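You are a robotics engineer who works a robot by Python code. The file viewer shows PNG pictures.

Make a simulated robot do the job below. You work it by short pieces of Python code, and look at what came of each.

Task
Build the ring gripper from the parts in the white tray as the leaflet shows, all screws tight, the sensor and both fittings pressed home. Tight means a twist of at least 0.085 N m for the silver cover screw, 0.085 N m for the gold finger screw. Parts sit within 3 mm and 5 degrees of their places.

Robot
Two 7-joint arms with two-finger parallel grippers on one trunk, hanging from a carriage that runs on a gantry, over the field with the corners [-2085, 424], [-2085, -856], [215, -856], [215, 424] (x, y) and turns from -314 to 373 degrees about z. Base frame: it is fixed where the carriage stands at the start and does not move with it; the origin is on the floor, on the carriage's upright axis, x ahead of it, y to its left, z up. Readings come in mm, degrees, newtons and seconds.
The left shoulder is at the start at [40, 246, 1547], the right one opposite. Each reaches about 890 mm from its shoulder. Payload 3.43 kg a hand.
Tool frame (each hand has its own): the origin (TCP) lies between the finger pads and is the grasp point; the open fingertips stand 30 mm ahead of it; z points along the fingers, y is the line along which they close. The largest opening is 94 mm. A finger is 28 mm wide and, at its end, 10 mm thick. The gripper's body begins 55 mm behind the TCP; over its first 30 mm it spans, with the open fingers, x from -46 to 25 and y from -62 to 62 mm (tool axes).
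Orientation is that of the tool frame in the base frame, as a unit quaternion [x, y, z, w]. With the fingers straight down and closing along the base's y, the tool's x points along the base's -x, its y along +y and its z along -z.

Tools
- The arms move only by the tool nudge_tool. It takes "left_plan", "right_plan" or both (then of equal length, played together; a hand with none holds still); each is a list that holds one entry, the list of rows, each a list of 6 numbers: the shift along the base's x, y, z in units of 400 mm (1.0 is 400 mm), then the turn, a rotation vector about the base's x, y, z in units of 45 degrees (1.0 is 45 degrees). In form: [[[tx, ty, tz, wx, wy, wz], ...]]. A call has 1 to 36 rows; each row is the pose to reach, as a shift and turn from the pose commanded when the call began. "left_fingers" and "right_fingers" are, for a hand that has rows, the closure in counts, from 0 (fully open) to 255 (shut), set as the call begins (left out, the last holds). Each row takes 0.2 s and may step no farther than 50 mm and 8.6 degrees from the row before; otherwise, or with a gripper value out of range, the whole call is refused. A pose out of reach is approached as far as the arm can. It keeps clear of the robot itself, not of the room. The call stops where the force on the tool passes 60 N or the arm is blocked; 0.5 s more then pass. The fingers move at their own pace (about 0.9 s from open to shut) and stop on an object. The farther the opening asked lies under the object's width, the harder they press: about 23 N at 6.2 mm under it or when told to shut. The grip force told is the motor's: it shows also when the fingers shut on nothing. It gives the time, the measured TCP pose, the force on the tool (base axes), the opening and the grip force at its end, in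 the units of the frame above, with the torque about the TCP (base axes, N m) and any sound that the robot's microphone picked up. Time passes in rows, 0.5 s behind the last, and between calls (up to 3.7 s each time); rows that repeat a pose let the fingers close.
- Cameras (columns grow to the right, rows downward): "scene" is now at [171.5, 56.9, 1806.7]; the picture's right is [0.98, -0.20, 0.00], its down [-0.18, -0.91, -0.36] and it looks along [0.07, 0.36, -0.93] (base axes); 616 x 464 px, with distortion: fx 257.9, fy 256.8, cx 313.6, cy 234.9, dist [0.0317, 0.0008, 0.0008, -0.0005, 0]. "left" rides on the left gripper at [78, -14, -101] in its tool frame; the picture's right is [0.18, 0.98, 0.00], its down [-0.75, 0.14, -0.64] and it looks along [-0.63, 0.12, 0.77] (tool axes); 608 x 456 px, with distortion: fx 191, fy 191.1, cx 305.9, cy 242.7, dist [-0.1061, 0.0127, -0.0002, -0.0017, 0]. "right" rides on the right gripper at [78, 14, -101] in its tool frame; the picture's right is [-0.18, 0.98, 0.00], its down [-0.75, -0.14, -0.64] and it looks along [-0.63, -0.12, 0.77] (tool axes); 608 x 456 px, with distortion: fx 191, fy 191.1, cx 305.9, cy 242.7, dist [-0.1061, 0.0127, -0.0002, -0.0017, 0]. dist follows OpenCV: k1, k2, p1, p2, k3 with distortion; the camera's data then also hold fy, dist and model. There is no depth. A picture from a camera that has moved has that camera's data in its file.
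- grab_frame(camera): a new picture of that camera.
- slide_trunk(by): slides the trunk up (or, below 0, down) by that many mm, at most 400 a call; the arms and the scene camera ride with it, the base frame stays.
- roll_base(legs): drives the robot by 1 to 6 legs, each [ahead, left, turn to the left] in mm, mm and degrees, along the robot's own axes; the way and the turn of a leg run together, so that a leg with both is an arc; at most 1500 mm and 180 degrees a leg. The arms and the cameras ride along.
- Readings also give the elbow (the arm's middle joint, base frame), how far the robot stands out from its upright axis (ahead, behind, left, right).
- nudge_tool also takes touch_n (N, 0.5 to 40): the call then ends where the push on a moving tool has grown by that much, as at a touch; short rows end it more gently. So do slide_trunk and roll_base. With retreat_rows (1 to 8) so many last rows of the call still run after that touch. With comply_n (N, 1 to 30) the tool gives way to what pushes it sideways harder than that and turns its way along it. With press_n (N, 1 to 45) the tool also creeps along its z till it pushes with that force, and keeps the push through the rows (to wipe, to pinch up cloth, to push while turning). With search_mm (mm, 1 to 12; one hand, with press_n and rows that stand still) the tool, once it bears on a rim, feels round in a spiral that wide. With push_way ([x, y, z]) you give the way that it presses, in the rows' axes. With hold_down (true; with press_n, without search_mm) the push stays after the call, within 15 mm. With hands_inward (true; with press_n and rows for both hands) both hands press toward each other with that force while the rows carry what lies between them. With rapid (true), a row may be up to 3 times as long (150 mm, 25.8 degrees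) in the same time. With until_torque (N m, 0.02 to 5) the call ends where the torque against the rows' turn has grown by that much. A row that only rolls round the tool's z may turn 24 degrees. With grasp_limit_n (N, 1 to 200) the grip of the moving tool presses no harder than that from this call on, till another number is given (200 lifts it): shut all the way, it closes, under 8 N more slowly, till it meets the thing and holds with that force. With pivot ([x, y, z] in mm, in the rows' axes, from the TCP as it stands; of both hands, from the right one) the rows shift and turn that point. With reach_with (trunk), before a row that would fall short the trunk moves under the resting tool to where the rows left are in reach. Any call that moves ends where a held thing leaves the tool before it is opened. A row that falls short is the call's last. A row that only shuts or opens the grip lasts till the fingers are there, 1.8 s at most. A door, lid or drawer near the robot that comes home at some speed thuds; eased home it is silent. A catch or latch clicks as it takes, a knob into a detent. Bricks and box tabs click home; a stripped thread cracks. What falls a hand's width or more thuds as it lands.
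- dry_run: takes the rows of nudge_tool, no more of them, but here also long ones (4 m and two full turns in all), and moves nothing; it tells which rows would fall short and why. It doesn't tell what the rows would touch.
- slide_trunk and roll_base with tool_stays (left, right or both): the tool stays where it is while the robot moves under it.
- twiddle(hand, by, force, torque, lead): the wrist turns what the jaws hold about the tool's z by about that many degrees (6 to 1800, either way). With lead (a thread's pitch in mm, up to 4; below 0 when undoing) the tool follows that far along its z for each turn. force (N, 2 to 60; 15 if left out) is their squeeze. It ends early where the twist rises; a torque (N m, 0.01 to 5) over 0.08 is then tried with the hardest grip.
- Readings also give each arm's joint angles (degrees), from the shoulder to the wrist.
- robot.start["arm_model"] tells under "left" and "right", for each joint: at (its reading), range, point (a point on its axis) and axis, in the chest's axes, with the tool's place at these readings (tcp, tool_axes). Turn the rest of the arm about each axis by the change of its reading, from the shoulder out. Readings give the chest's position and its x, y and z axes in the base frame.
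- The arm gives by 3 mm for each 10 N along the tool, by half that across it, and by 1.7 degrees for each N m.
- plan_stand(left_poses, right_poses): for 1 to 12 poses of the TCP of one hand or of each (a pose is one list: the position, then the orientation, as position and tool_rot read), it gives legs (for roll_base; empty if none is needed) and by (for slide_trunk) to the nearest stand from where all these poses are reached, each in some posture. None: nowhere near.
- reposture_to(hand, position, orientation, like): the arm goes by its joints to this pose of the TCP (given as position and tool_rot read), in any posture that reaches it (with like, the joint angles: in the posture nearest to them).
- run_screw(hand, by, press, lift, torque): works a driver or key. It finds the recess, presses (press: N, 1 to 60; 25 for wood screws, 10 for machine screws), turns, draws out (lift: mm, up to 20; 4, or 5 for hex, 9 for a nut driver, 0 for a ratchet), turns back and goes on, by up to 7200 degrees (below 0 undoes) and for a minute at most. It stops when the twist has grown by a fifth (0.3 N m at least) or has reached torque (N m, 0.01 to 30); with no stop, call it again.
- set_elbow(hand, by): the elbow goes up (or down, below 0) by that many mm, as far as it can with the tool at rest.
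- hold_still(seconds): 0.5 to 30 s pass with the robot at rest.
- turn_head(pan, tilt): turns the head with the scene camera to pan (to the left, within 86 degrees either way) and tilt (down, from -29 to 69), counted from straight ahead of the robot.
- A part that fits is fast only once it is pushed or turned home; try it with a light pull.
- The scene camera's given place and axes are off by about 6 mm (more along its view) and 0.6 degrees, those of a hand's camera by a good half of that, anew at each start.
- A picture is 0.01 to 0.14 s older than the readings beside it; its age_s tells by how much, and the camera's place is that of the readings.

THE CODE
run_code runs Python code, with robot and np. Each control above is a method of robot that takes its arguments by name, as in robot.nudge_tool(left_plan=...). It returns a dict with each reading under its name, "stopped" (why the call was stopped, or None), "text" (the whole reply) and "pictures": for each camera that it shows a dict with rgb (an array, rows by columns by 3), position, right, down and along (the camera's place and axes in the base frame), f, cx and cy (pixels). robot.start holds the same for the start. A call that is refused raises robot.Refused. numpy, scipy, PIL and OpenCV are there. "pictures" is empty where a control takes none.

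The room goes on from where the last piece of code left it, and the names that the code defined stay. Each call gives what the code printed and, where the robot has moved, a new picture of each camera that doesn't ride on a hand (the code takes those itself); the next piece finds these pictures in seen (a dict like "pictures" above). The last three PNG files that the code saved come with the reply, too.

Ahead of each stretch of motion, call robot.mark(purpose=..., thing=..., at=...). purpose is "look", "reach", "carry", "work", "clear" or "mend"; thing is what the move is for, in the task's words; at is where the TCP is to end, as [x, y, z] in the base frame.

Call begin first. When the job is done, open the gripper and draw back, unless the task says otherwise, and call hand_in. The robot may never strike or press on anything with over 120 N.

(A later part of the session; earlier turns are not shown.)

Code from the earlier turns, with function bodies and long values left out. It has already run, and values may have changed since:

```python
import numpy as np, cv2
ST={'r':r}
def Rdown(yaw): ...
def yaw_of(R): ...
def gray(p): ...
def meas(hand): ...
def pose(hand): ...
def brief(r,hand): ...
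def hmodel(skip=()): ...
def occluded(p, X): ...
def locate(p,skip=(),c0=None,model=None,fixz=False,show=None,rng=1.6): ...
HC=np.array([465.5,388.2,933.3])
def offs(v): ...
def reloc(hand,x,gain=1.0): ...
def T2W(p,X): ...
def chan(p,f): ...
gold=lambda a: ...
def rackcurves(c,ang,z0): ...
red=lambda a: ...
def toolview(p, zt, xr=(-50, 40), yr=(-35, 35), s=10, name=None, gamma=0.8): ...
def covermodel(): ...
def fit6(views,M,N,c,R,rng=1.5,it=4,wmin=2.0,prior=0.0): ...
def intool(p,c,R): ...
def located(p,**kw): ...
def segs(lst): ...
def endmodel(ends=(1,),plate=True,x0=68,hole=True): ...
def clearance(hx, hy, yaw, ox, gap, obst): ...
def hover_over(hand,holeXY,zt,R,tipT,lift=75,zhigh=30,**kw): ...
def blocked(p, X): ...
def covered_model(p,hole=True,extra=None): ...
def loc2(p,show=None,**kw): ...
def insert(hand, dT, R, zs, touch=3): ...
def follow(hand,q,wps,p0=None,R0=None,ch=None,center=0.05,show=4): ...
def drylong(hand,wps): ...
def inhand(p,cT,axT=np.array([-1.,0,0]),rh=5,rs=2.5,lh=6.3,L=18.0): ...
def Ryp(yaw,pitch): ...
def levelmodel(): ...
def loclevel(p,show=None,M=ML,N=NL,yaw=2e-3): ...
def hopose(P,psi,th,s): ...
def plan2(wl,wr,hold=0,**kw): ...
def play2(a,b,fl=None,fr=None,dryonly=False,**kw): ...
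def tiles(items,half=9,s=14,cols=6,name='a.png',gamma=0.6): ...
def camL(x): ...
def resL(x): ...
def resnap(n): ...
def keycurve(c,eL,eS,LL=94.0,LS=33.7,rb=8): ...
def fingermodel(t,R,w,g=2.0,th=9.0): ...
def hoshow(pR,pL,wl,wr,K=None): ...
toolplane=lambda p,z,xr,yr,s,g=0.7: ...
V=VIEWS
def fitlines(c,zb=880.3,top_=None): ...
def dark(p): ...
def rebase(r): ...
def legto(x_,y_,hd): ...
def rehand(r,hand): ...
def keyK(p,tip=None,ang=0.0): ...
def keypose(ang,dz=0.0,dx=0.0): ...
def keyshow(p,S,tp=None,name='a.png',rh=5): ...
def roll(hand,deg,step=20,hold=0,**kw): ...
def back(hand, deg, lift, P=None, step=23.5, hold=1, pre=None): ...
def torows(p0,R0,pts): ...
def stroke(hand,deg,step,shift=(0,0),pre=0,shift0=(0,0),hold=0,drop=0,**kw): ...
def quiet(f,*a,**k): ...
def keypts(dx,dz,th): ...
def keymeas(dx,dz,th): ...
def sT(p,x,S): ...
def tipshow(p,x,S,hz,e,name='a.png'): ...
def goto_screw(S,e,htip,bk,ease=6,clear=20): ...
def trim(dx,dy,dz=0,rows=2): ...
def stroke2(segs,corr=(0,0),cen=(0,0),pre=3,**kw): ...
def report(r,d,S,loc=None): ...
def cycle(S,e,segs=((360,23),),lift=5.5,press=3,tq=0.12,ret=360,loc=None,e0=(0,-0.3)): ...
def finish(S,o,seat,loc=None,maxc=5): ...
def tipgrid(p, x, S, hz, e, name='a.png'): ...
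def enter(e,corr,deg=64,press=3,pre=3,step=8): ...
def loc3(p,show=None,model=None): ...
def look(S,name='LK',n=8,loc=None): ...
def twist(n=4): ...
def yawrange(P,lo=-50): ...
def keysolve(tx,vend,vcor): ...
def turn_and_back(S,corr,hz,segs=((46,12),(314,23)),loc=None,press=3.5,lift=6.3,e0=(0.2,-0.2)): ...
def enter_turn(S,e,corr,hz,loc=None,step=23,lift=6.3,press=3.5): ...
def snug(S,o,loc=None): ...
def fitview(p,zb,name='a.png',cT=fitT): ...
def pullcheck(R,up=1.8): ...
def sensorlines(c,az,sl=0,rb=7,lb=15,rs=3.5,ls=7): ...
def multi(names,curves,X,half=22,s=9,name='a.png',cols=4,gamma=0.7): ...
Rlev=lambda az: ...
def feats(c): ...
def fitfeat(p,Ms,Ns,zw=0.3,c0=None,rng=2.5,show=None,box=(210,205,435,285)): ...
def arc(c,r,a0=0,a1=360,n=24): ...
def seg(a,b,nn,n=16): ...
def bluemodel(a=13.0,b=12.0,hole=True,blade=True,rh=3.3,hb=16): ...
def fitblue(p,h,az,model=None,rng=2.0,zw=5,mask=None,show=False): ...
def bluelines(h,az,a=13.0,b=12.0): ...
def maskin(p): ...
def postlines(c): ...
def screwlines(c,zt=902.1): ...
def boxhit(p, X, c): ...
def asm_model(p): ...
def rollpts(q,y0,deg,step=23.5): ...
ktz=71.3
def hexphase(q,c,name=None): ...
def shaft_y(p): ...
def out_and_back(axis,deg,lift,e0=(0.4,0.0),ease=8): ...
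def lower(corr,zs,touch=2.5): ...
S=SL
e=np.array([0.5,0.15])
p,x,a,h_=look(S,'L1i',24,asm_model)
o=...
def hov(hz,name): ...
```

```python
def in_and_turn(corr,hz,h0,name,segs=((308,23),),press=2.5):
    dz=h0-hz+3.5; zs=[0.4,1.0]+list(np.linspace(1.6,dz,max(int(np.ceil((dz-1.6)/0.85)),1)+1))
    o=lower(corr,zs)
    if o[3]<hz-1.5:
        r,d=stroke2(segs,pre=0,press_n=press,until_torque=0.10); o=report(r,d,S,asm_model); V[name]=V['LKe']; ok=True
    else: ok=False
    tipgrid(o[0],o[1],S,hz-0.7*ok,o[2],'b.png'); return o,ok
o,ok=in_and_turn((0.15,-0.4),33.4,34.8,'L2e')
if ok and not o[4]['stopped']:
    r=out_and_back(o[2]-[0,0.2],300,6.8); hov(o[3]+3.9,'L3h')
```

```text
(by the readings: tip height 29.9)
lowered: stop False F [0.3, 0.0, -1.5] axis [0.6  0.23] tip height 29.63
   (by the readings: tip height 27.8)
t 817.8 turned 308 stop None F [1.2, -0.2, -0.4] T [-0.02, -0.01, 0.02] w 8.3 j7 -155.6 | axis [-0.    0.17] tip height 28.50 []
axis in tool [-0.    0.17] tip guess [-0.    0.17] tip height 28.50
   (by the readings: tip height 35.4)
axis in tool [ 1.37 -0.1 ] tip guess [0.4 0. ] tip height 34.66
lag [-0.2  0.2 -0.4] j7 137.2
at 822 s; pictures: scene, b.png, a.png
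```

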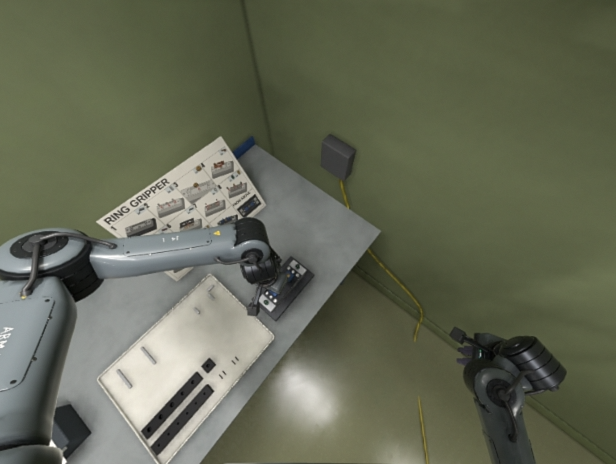

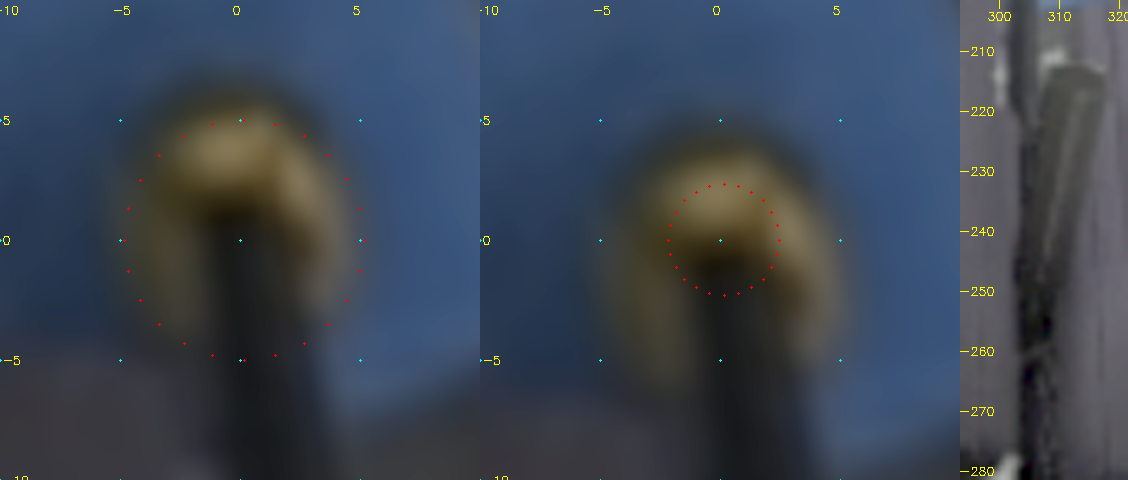

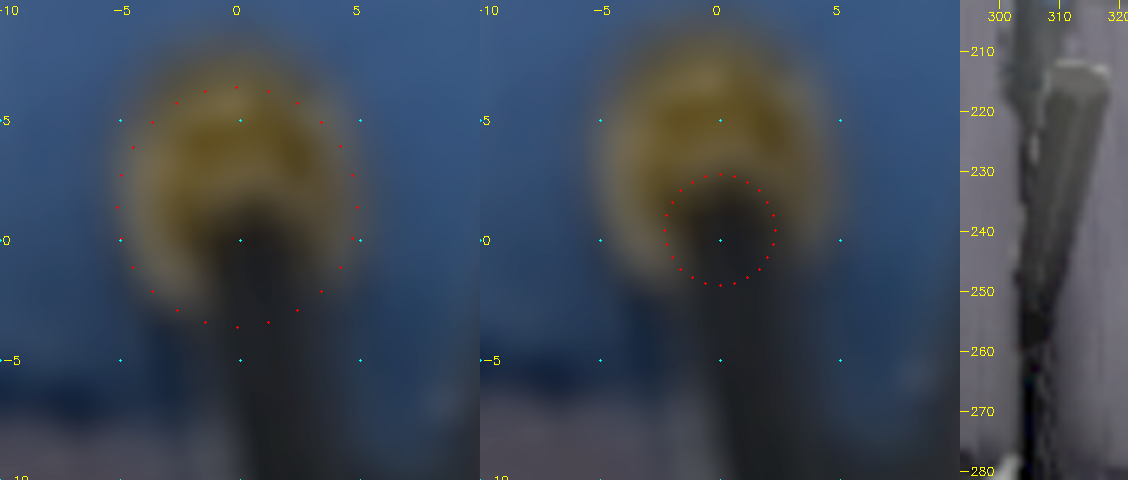

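```python
look.e=np.array([0.5,0.4]); trim(0.9,-0.4,1.7,rows=3); o=hov(32.2,'L3i')
```

```text
(by the readings: tip height 33.6)
axis in tool [0.81 0.13] tip guess [0.5 0.4] tip height 32.66
lag [-0.8 -0.1 -0.2] j7 136.9
at 823 s; pictures: scene, a.png
```

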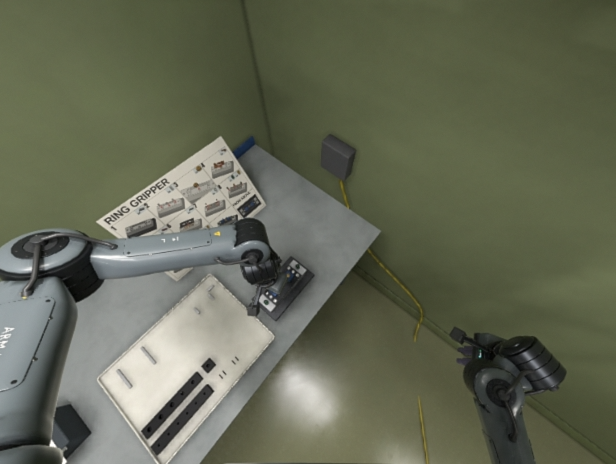

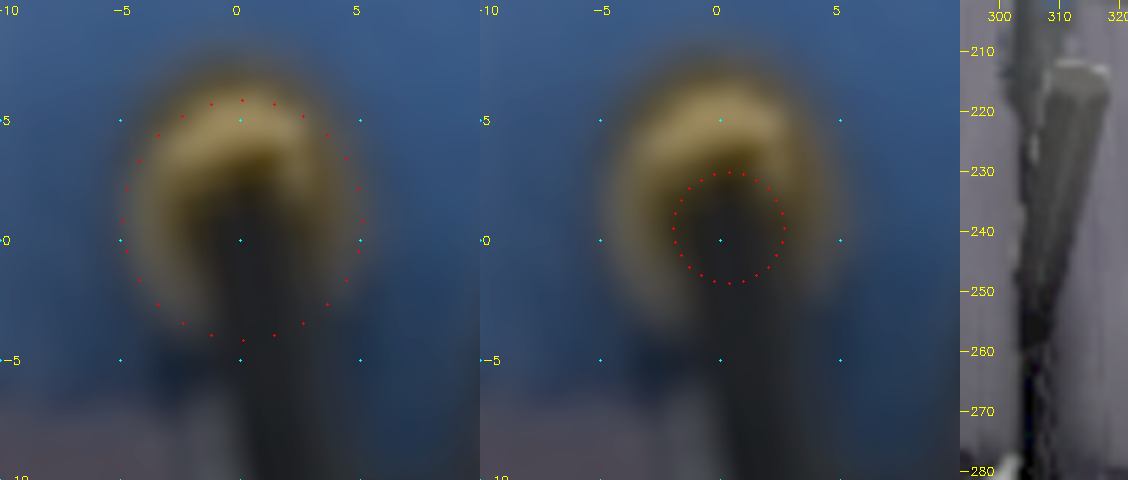

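```python
o,ok=in_and_turn((0.25,-0.15),32.2,33.0,'L3e')
if ok and not o[4]['stopped']:
    lf=5.7+0.3*max(o[4]['left_wrist_force'][2],0)
    look.e=np.array([0.4,0.1]); r=out_and_back(o[2]-[0,0.2],300,lf); hov(o[3]+3.9,'L4h')
```

```text
(by the readings: tip height 28.7)
lowered: stop False F [0.2, -0.6, -1.1] axis [-0.41  0.73] tip height 28.25
   (by the readings: tip height 27.4)
t 828.0 turned 308 stop None F [0.4, -0.6, 4.3] T [-0.02, -0.01, 0.0] w 8.3 j7 -154.5 | axis [-0.6   0.45] tip height 27.59 []
axis in tool [-0.6   0.45] tip guess [-0.6   0.45] tip height 27.59
   (by the readings: tip height 33.7)
axis in tool [0.83 0.19] tip guess [0.4 0.1] tip height 32.82
lag [-0.4  0.2 -0.3] j7 136.6
at 832 s; pictures: scene, b.png, a.png
```

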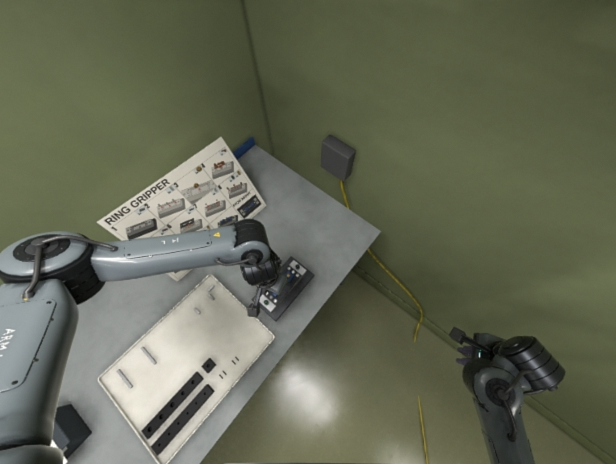

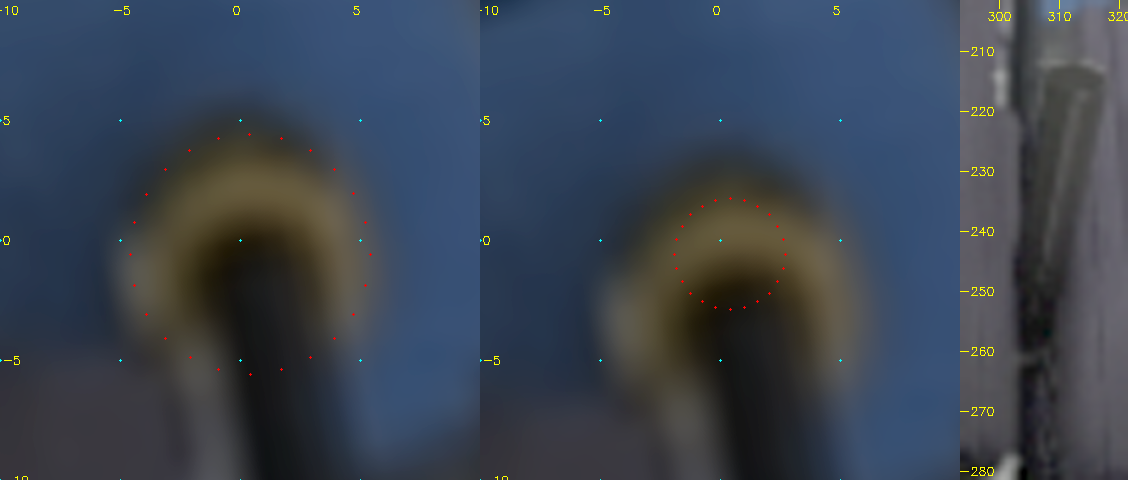

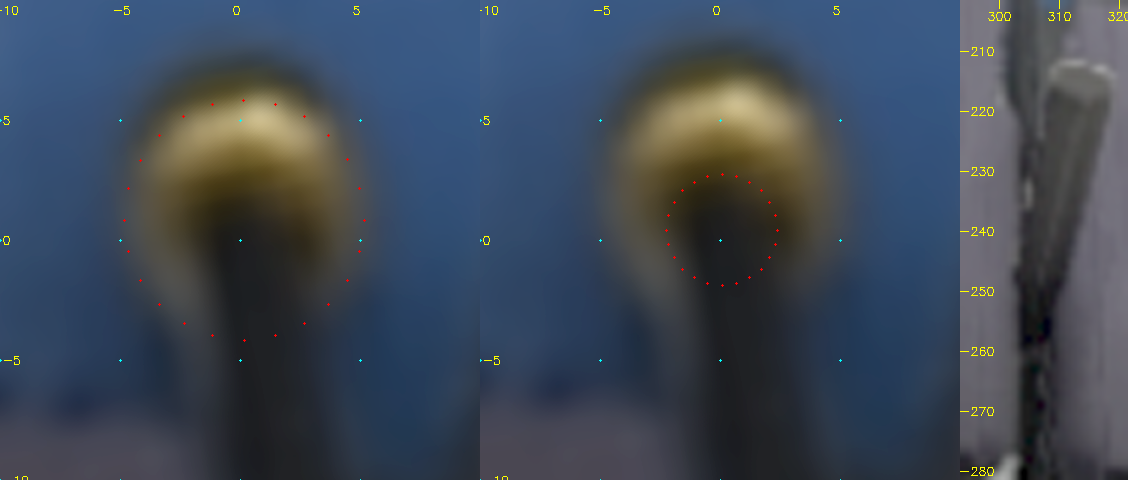

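```python
o,ok=in_and_turn((0.25,-0.1),31.4,32.9,'L4e')
if ok and not o[4]['stopped']:
    lf=5.7+0.3*max(o[4]['left_wrist_force'][2],0)
    look.e=np.array([0.4,0.1]); r=out_and_back(o[2]-[0,0.2],300,lf); hov(o[3]+3.9,'L5h')
```

```text
(by the readings: tip height 27.9)
lowered: stop False F [0.5, -0.3, 0.0] axis [-0.35  0.42] tip height 27.60
   (by the readings: tip height 26.1)
t 837.8 turned 308 stop None F [-0.5, -0.5, 0.3] T [0.03, -0.01, -0.03] w 8.3 j7 -154.7 | axis [-0.56 -0.17] tip height 26.78 []
axis in tool [-0.56 -0.17] tip guess [-0.56 -0.17] tip height 26.78
   (by the readings: tip height 31.4)
axis in tool [1.18 0.01] tip guess [0.4 0.1] tip height 30.79
lag [0.  0.1 0.3] j7 136.3
at 842 s; pictures: scene, b.png, a.png
```

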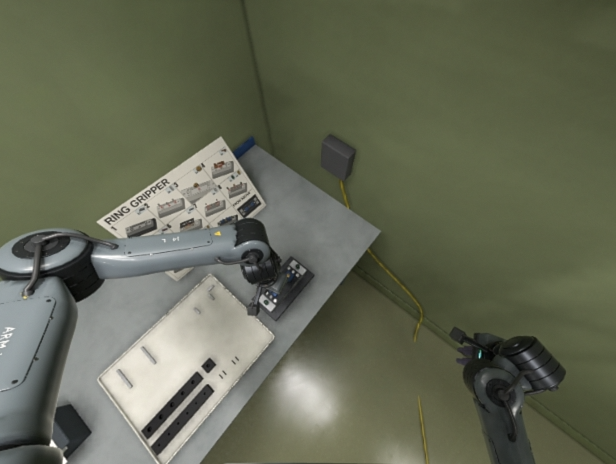

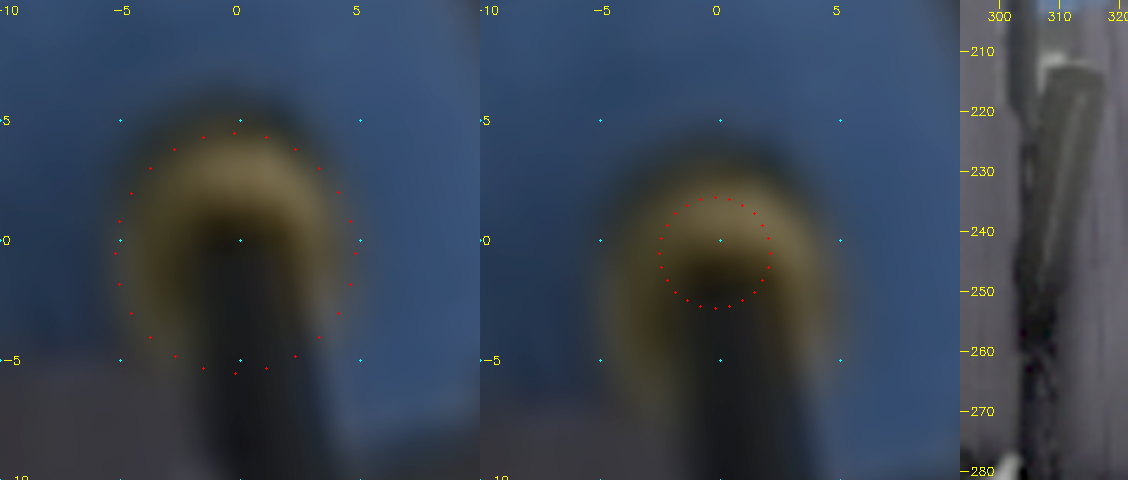

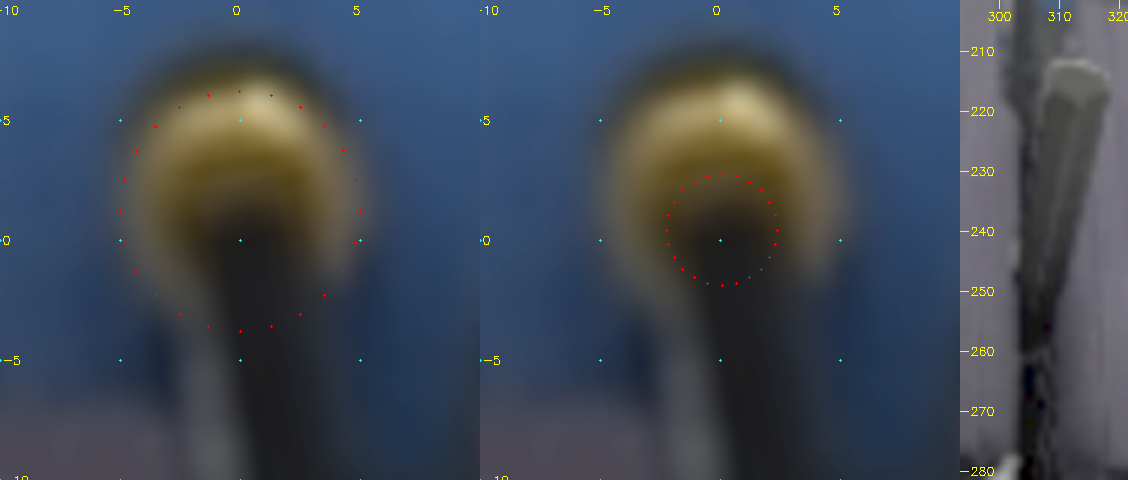

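```python
o=lower((0.7,-0.2),(0.0,0.4,1.0,1.7,2.5,3.3,4.1))
if o[3]<28.8:
    r,d=stroke2(((128,20),(180,9)),pre=0,press_n=2.5,until_torque=0.10); o=report(r,d,S,asm_model); V['L5e']=V['LKe']
tipgrid(o[0],o[1],S,29.7,o[2],'b.png')
```

```text
(by the readings: tip height 27.6)
lowered: stop False F [0.4, 0.5, 0.3] axis [-0.28  0.82] tip height 27.24
   (by the readings: tip height 25.0)
t 849.8 turned 308 stop None F [-0.3, 0.2, 3.5] T [-0.01, 0.02, 0.0] w 8.3 j7 -153.7 | axis [-0.46  0.68] tip height 25.43 []
axis in tool [-0.46  0.68] tip guess [-0.46  0.68] tip height 25.43
at 850 s; pictures: scene, b.png
```

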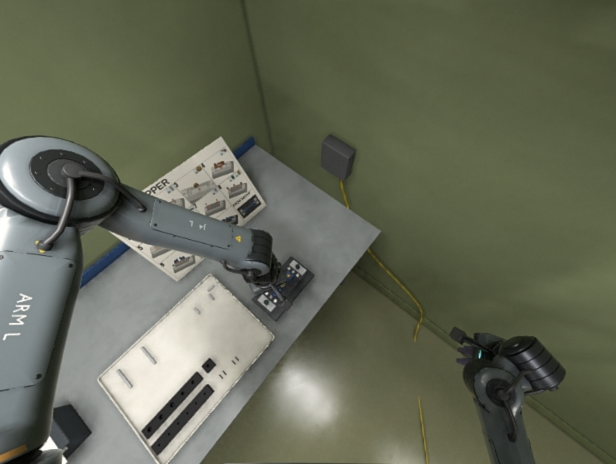

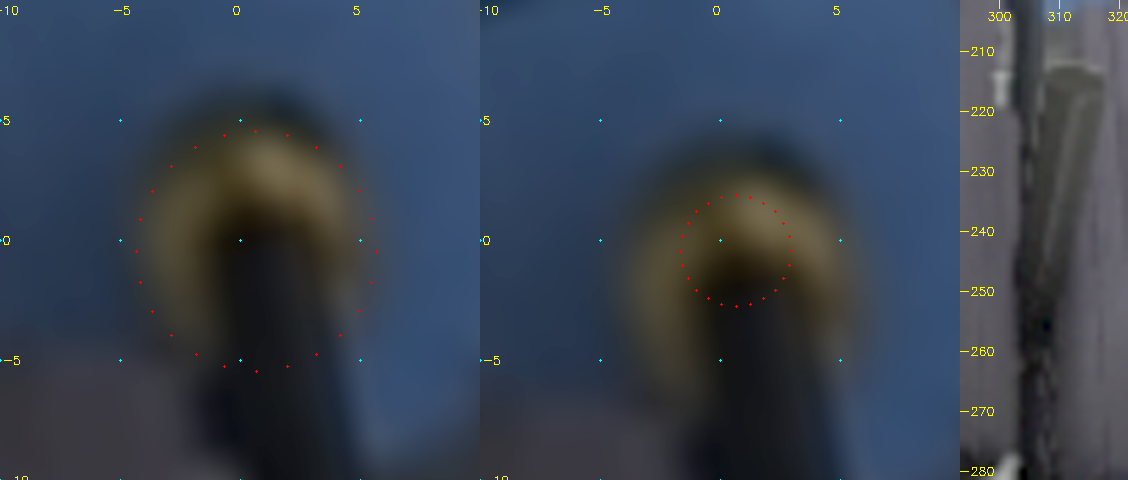

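```python
look.e=np.array([0.4,0.1]); r=out_and_back(o[2]-[0,0.2],300,7.2); hov(29.3,'L6h');
```

```text
(by the readings: tip height 31.2)
axis in tool [ 1.03 -0.98] tip guess [0.4 0.1] tip height 31.38
lag [ 0.2 -0.4 -0. ] j7 135.9
at 854 s; pictures: scene, a.png
```

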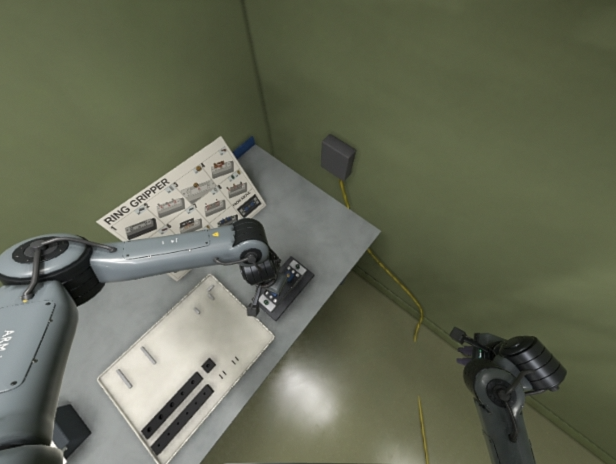

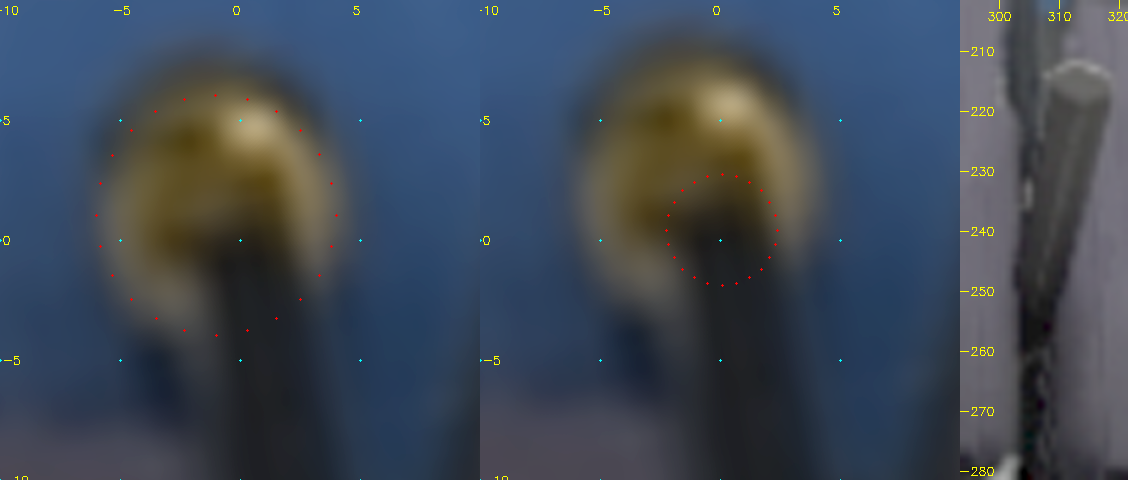

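```python
look.e=np.array([0.1,0.25]); trim(0.7,-1.0,1.2,rows=3); o=hov(29.3,'L6i')
```

```text
(by the readings: tip height 30.1)
axis in tool [0.4  0.62] tip guess [0.1  0.25] tip height 30.02
lag [-0.1  0.1 -0.1] j7 135.9
at 855 s; pictures: scene, a.png
```

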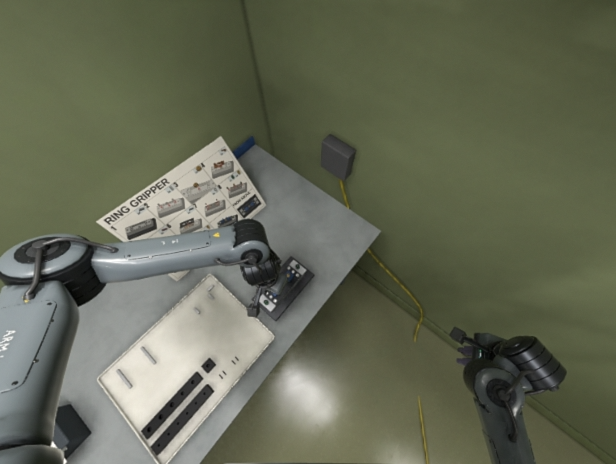

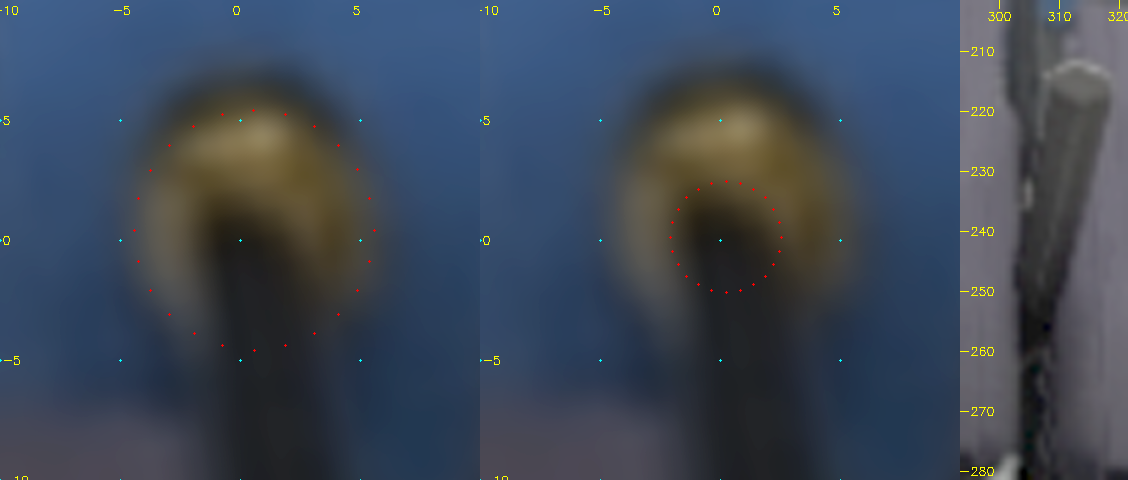

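```python
o=lower((0.3,0.3),(0.2,0.7,1.3,2.0,2.8,3.6,4.4))
if o[3]<27.6:
    r,d=stroke2(((252,7),),pre=0,until_torque=0.10); o=report(r,d,S,asm_model); V['L6e']=V['LKe']
tipgrid(o[0],o[1],S,29.2,o[2],'b.png')
```

```text
(by the readings: tip height 28.7)
lowered: stop True F [0.3, -0.1, 0.2] axis [-0.91  0.09] tip height 28.76
axis in tool [-0.91  0.09] tip guess [-0.91  0.09] tip height 28.76
at 857 s; pictures: scene, b.png
```

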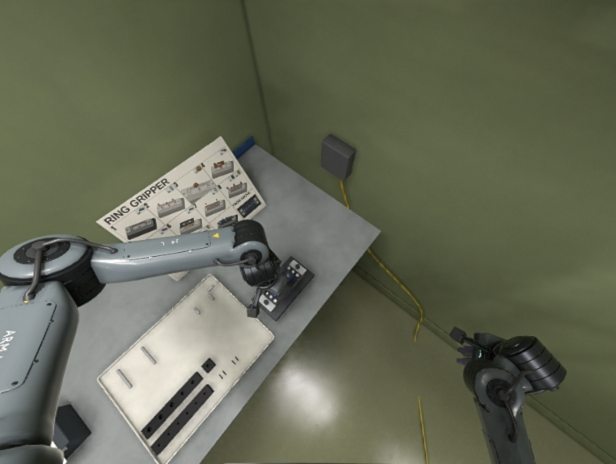

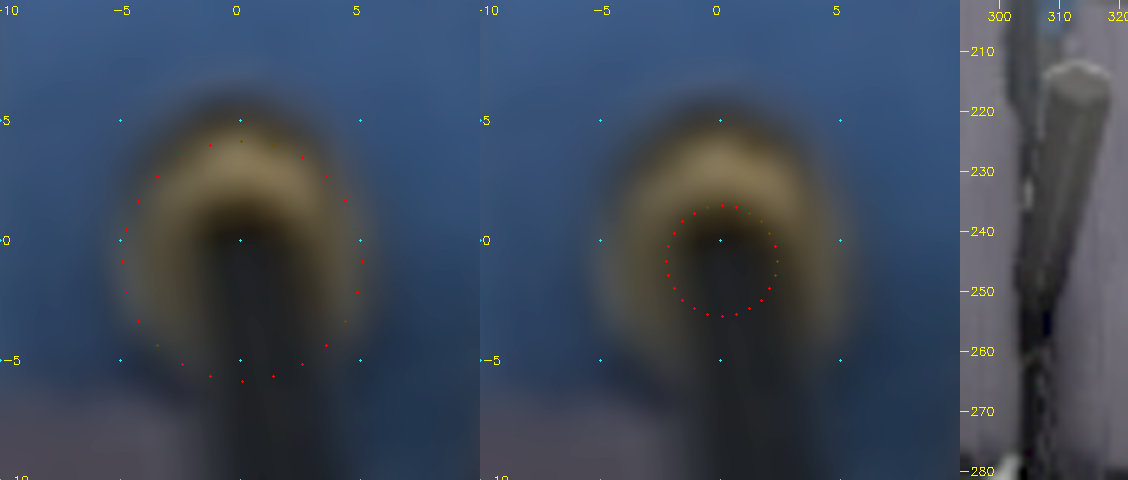

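```python
o=lower((-0.5,0.0),(-0.1,0.3,0.9,1.6,2.4,3.1))
if o[3]<27.4:
    r,d=stroke2(((252,7),),pre=0,until_torque=0.10); o=report(r,d,S,asm_model); V['L6e']=V['LKe']
tipgrid(o[0],o[1],S,29.2,o[2],'b.png')
```

```text
(by the readings: tip height 26.0)
lowered: stop False F [0.5, 1.1, -0.3] axis [0.09 1.29] tip height 26.00
   (by the readings: tip height 25.2)
t 866.0 turned 252 stop None F [-1.0, 0.4, 0.6] T [-0.01, 0.01, 0.02] w 8.3 j7 -106.5 | axis [ 0.35 -0.63] tip height 25.45 []
axis in tool [ 0.35 -0.63] tip guess [ 0.35 -0.63] tip height 25.45
at 866 s; pictures: scene, b.png
```

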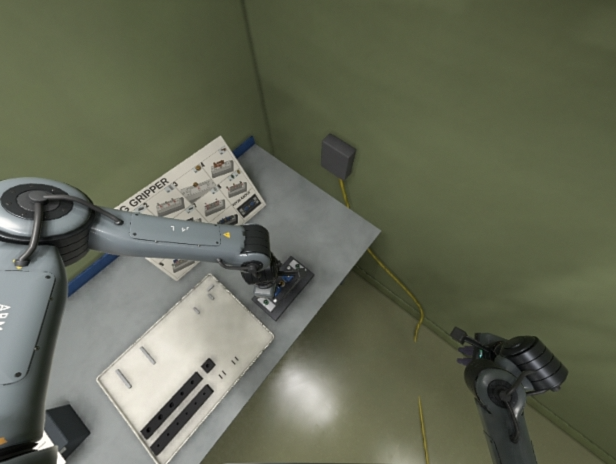

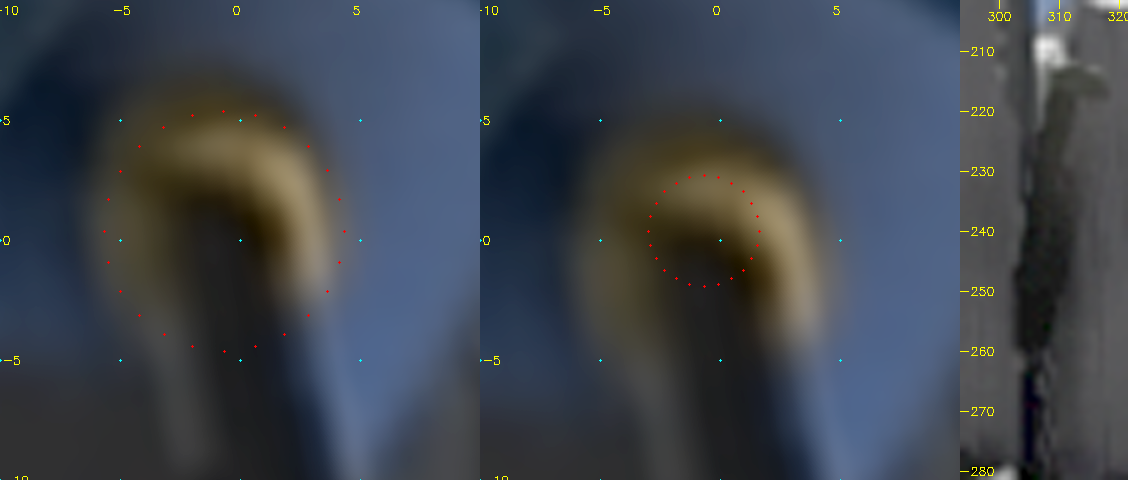

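```python
r,d=stroke2(((56,5),),pre=0,until_torque=0.10); o=report(r,252+d,S,asm_model); V['L6f']=V['LKe']; tipgrid(o[0],o[1],S,29.2,o[2],'b.png')
```

```text
(by the readings: tip height 25.5)
t 868.6 turned 308 stop None F [0.8, 0.8, -0.2] T [0.03, 0.03, 0.05] w 8.3 j7 -159.9 | axis [-0.28  0.19] tip height 25.70 []
axis in tool [-0.28  0.19] tip guess [-0.28  0.19] tip height 25.70
at 869 s; pictures: scene, b.png
```

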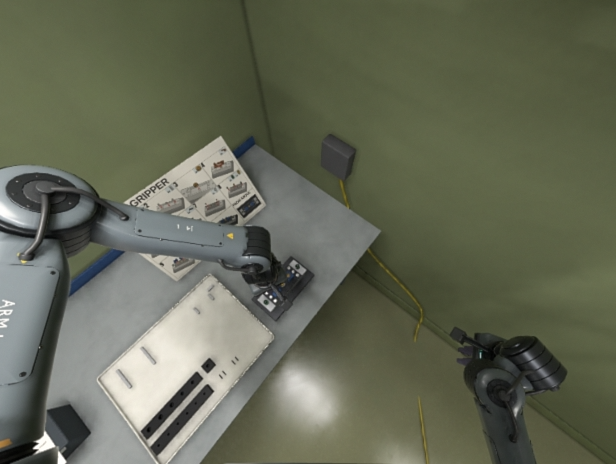

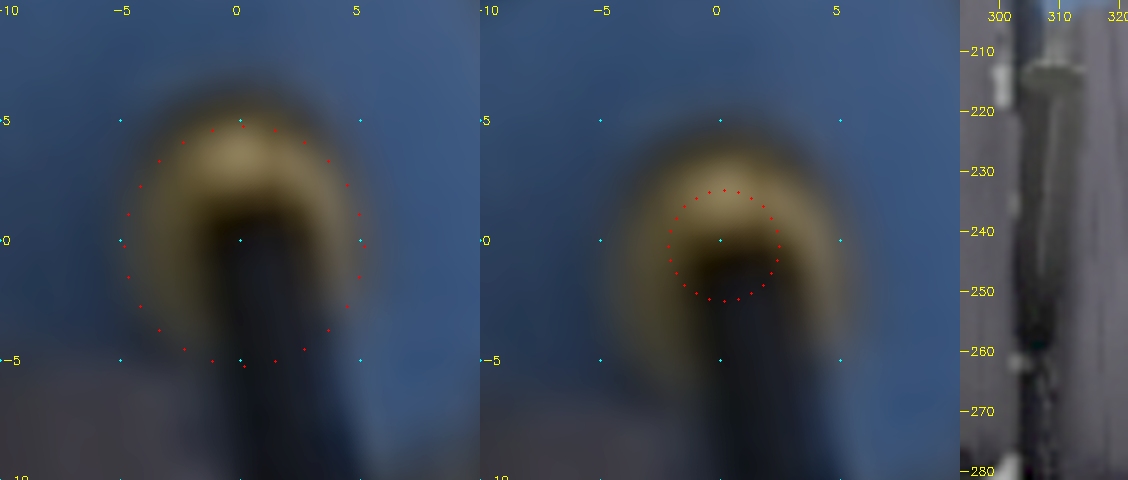

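```python
print([l for l in ST['r']['text'].split('\n') if 'allow' in l])
r,d=stroke2(((15,1.5),),pre=0,until_torque=0.10); o=report(r,d,S,asm_model); V['L6g']=V['LKe']; tipgrid(o[0],o[1],S,29.2,o[2],'b.png')
```

```text
["left joints allow a turn about the tool's z of: [20.0, -350.0]"]
   (by the readings: tip height 25.0)
t 871.3 turned 15 stop None F [0.3, 0.3, 0.6] T [0.0, 0.02, 0.11] w 8.4 j7 -172.4 | axis [-0.01  0.64] tip height 25.34 []
axis in tool [-0.01  0.64] tip guess [-0.01  0.64] tip height 25.34
at 871 s; pictures: scene, b.png
```

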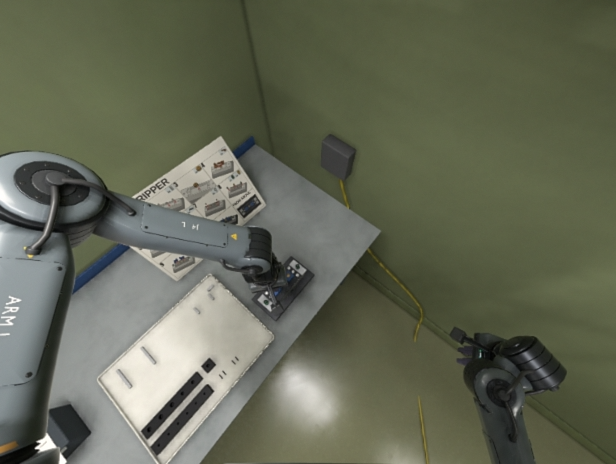

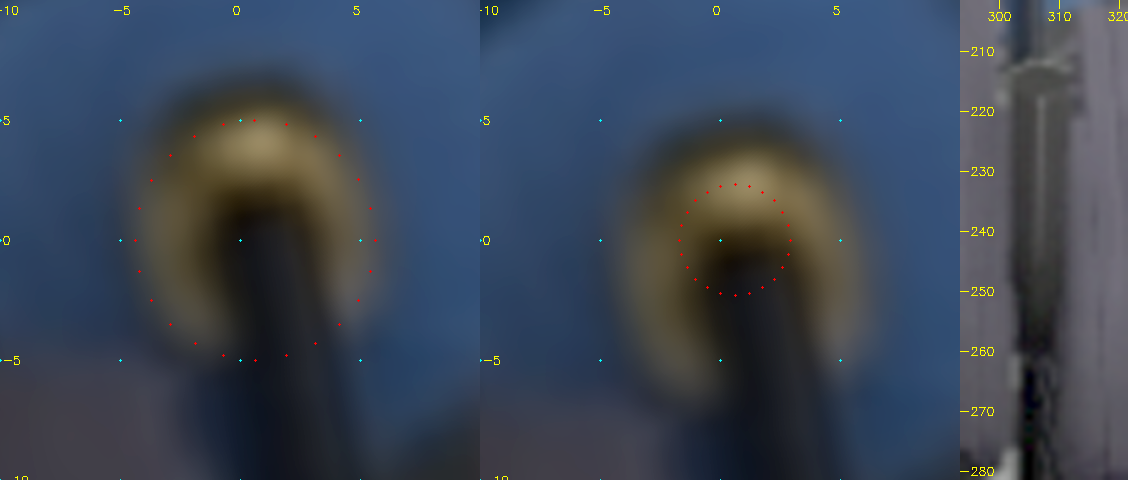

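```python
t,R=pose('left'); y0=yaw_of(R)
dr=robot.dry_run(left_plan=[torows(t,R,[(t,Rdown(y0-a)) for a in (1.3,2.6,3.9)])])['text']; print(dr)
if 'every row' in dr:
    r,d=stroke2(((3.9,1.3),),pre=0); o=report(r,d,S,asm_model); tipgrid(o[0],o[1],S,29.2,o[2],'b.png')
twist(3); brief(ST['r'],'left')
```

```text
every row is in reach
   (by the readings: tip height 25.9)
t 872.2 turned 4 stop None F [-0.2, -0.5, -0.2] T [-0.04, 0.04, 0.12] w 8.5 j7 -172.1 | axis [0.13 0.1 ] tip height 25.22 []
axis in tool [0.13 0.1 ] tip guess [0.13 0.1 ] tip height 25.22
twist [0.12, 0.14, 0.07, 0.08] mean 0.103
left t 873.7 p [433.6, 388.3, 1030.1] inn [-0.2, -0.3, 0.5] yaw -132.2 z [0.0, 0.0, -1.0] F [-1.0, -0.8, 0.0] T [0.01, 0.01, 0.08] w 8.5 f 23.0 q [97, 11, -144, 106, -38, -6, -172]
at 874 s; pictures: scene, b.png
```

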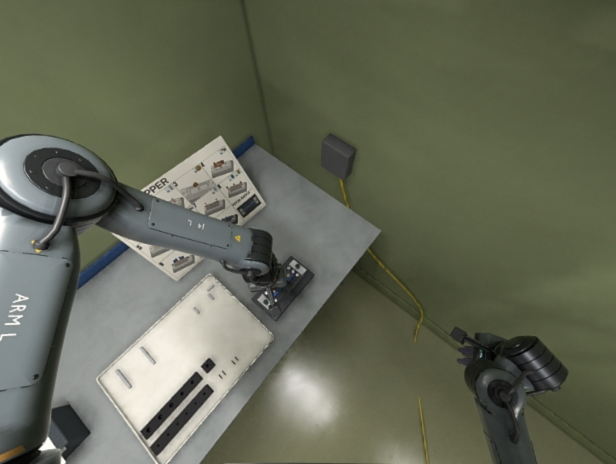

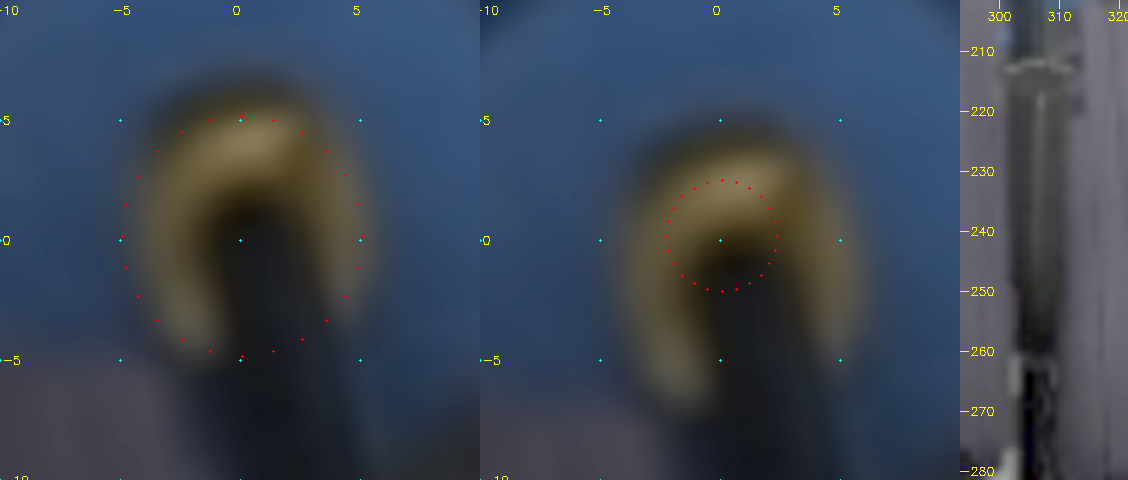

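```python
look.e=np.array([0.3,0.2]); r=out_and_back(np.array([0.2,0.3]),60,5.8,e0=(0.3,0.2),ease=10); hov(29.1,'L7h');
```

```text
(by the readings: tip height 32.6)
axis in tool [ 0.55 -0.77] tip guess [0.3 0.2] tip height 31.27
lag [ 0.  -0.3 -0.9] j7 -113.2
at 876 s; pictures: scene, a.png
```

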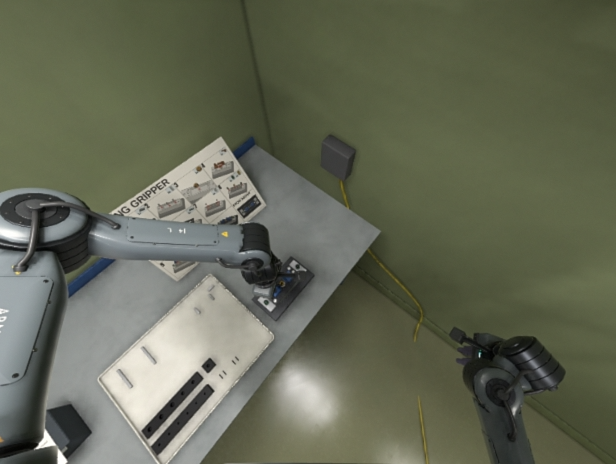

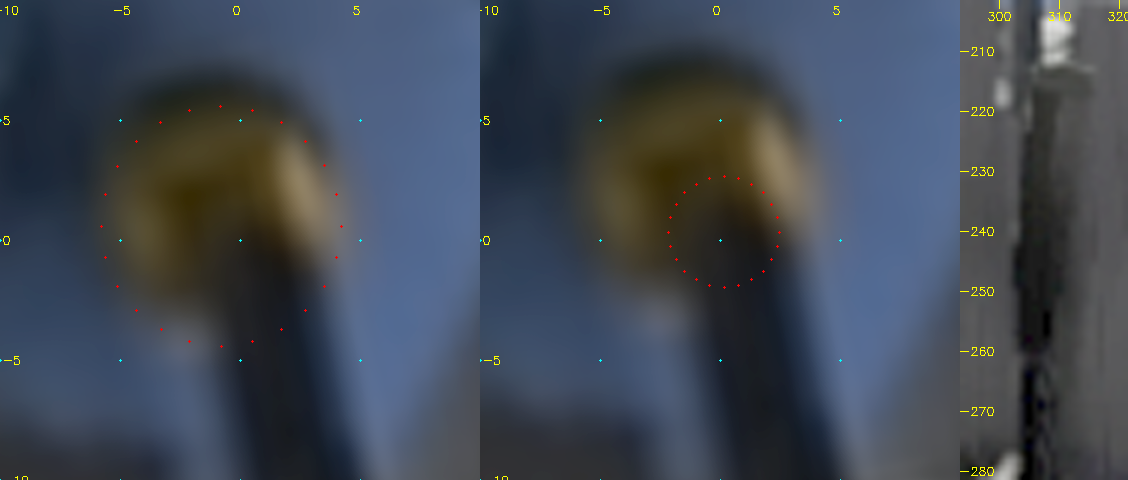

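```python
look.e=np.array([0.1,0.55]); trim(0.25,-1.25,1.5,rows=3); o=hov(29.1,'L7i')
```

```text
(by the readings: tip height 29.9)
axis in tool [ 0.13 -0.13] tip guess [0.1  0.55] tip height 30.42
lag [0.5 0.2 0.3] j7 -113.5
at 877 s; pictures: scene, a.png
```

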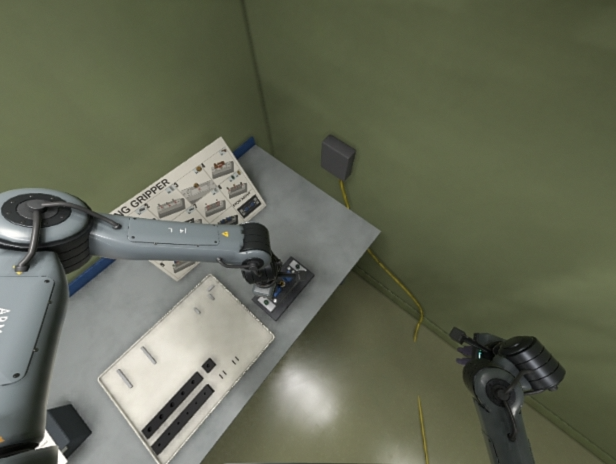

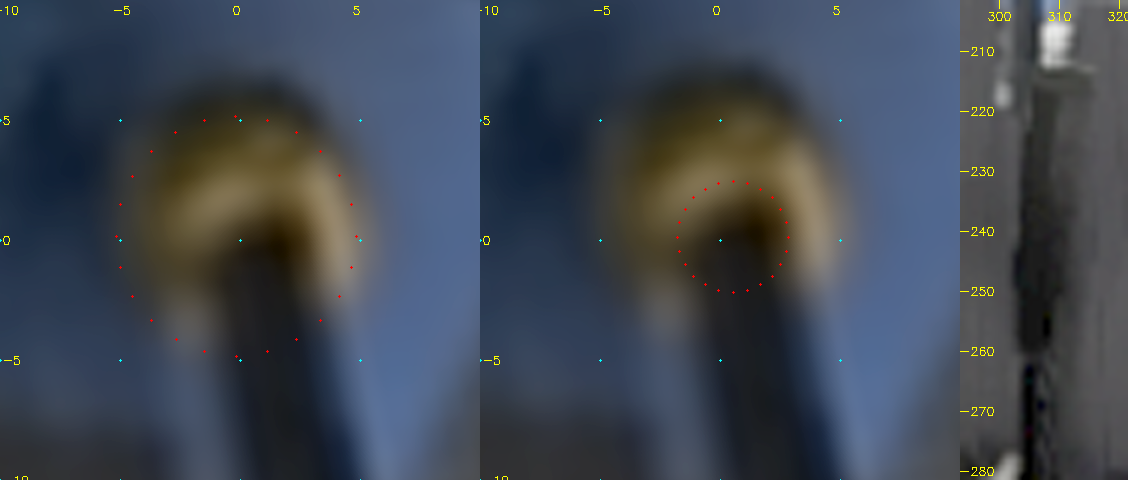

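```python
o=lower((0.15,-0.5),(0.2,0.7,1.3,2.0,2.8,3.6,4.4))
if o[3]<27.4:
    r,d=stroke2(((10,3.4),(21,1.5)),pre=0,until_torque=0.14); o=report(r,d,S,asm_model); V['L7e']=V['LKe']
tipgrid(o[0],o[1],S,29.2,o[2],'b.png')
```

```text
(by the readings: tip height 25.9)
lowered: stop False F [-0.5, 0.9, 0.2] axis [-0.71  0.26] tip height 25.28
   (by the readings: tip height 25.2)
t 881.4 turned 18 stop stopped in row 9 (left hand): the torque grew by the amount asked; the commanded pose is now the measured one F [0.5, 0.1, 0.7] T [-0.05, 0.04, 0.14] w 8.5 j7 -130.5 | axis [-0.03  0.54] tip height 25.42 []
axis in tool [-0.03  0.54] tip guess [-0.03  0.54] tip height 25.42
at 881 s; pictures: scene, b.png
```

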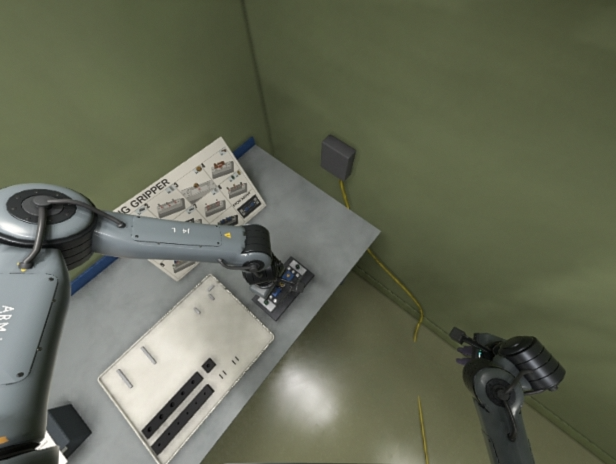

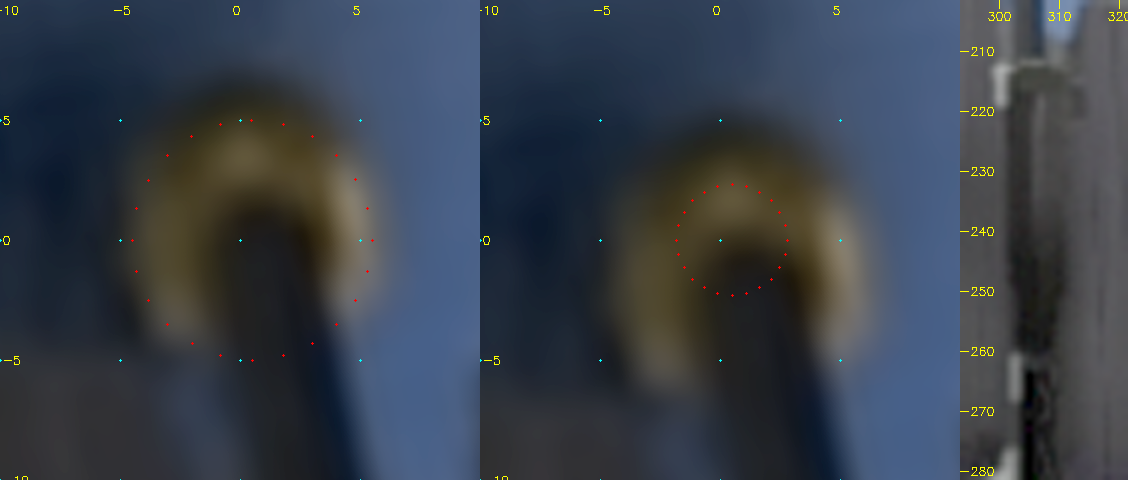

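```python
r,d=stroke2(((4.2,1.4),),pre=0); o=report(r,d,S,asm_model); tipgrid(o[0],o[1],S,29.2,o[2],'b.png'); twist(3); brief(ST['r'],'left')
```

```text
(by the readings: tip height 25.9)
t 882.5 turned 4 stop None F [-0.8, -1.0, -1.5] T [-0.08, 0.1, 0.14] w 8.5 j7 -134.5 | axis [0.13 0.41] tip height 25.64 []
axis in tool [0.13 0.41] tip guess [0.13 0.41] tip height 25.64
twist [0.14, 0.11, 0.12, 0.14] mean 0.128
left t 884.0 p [434.5, 389.0, 1030.3] inn [-0.4, 0.2, 0.3] yaw -84.3 z [-0.0, -0.0, -1.0] F [-0.4, -0.9, 0.3] T [-0.03, 0.06, 0.14] w 8.5 f 23.1 q [85, 22, -126, 103, -54, -13, -134]
at 884 s; pictures: scene, b.png
```

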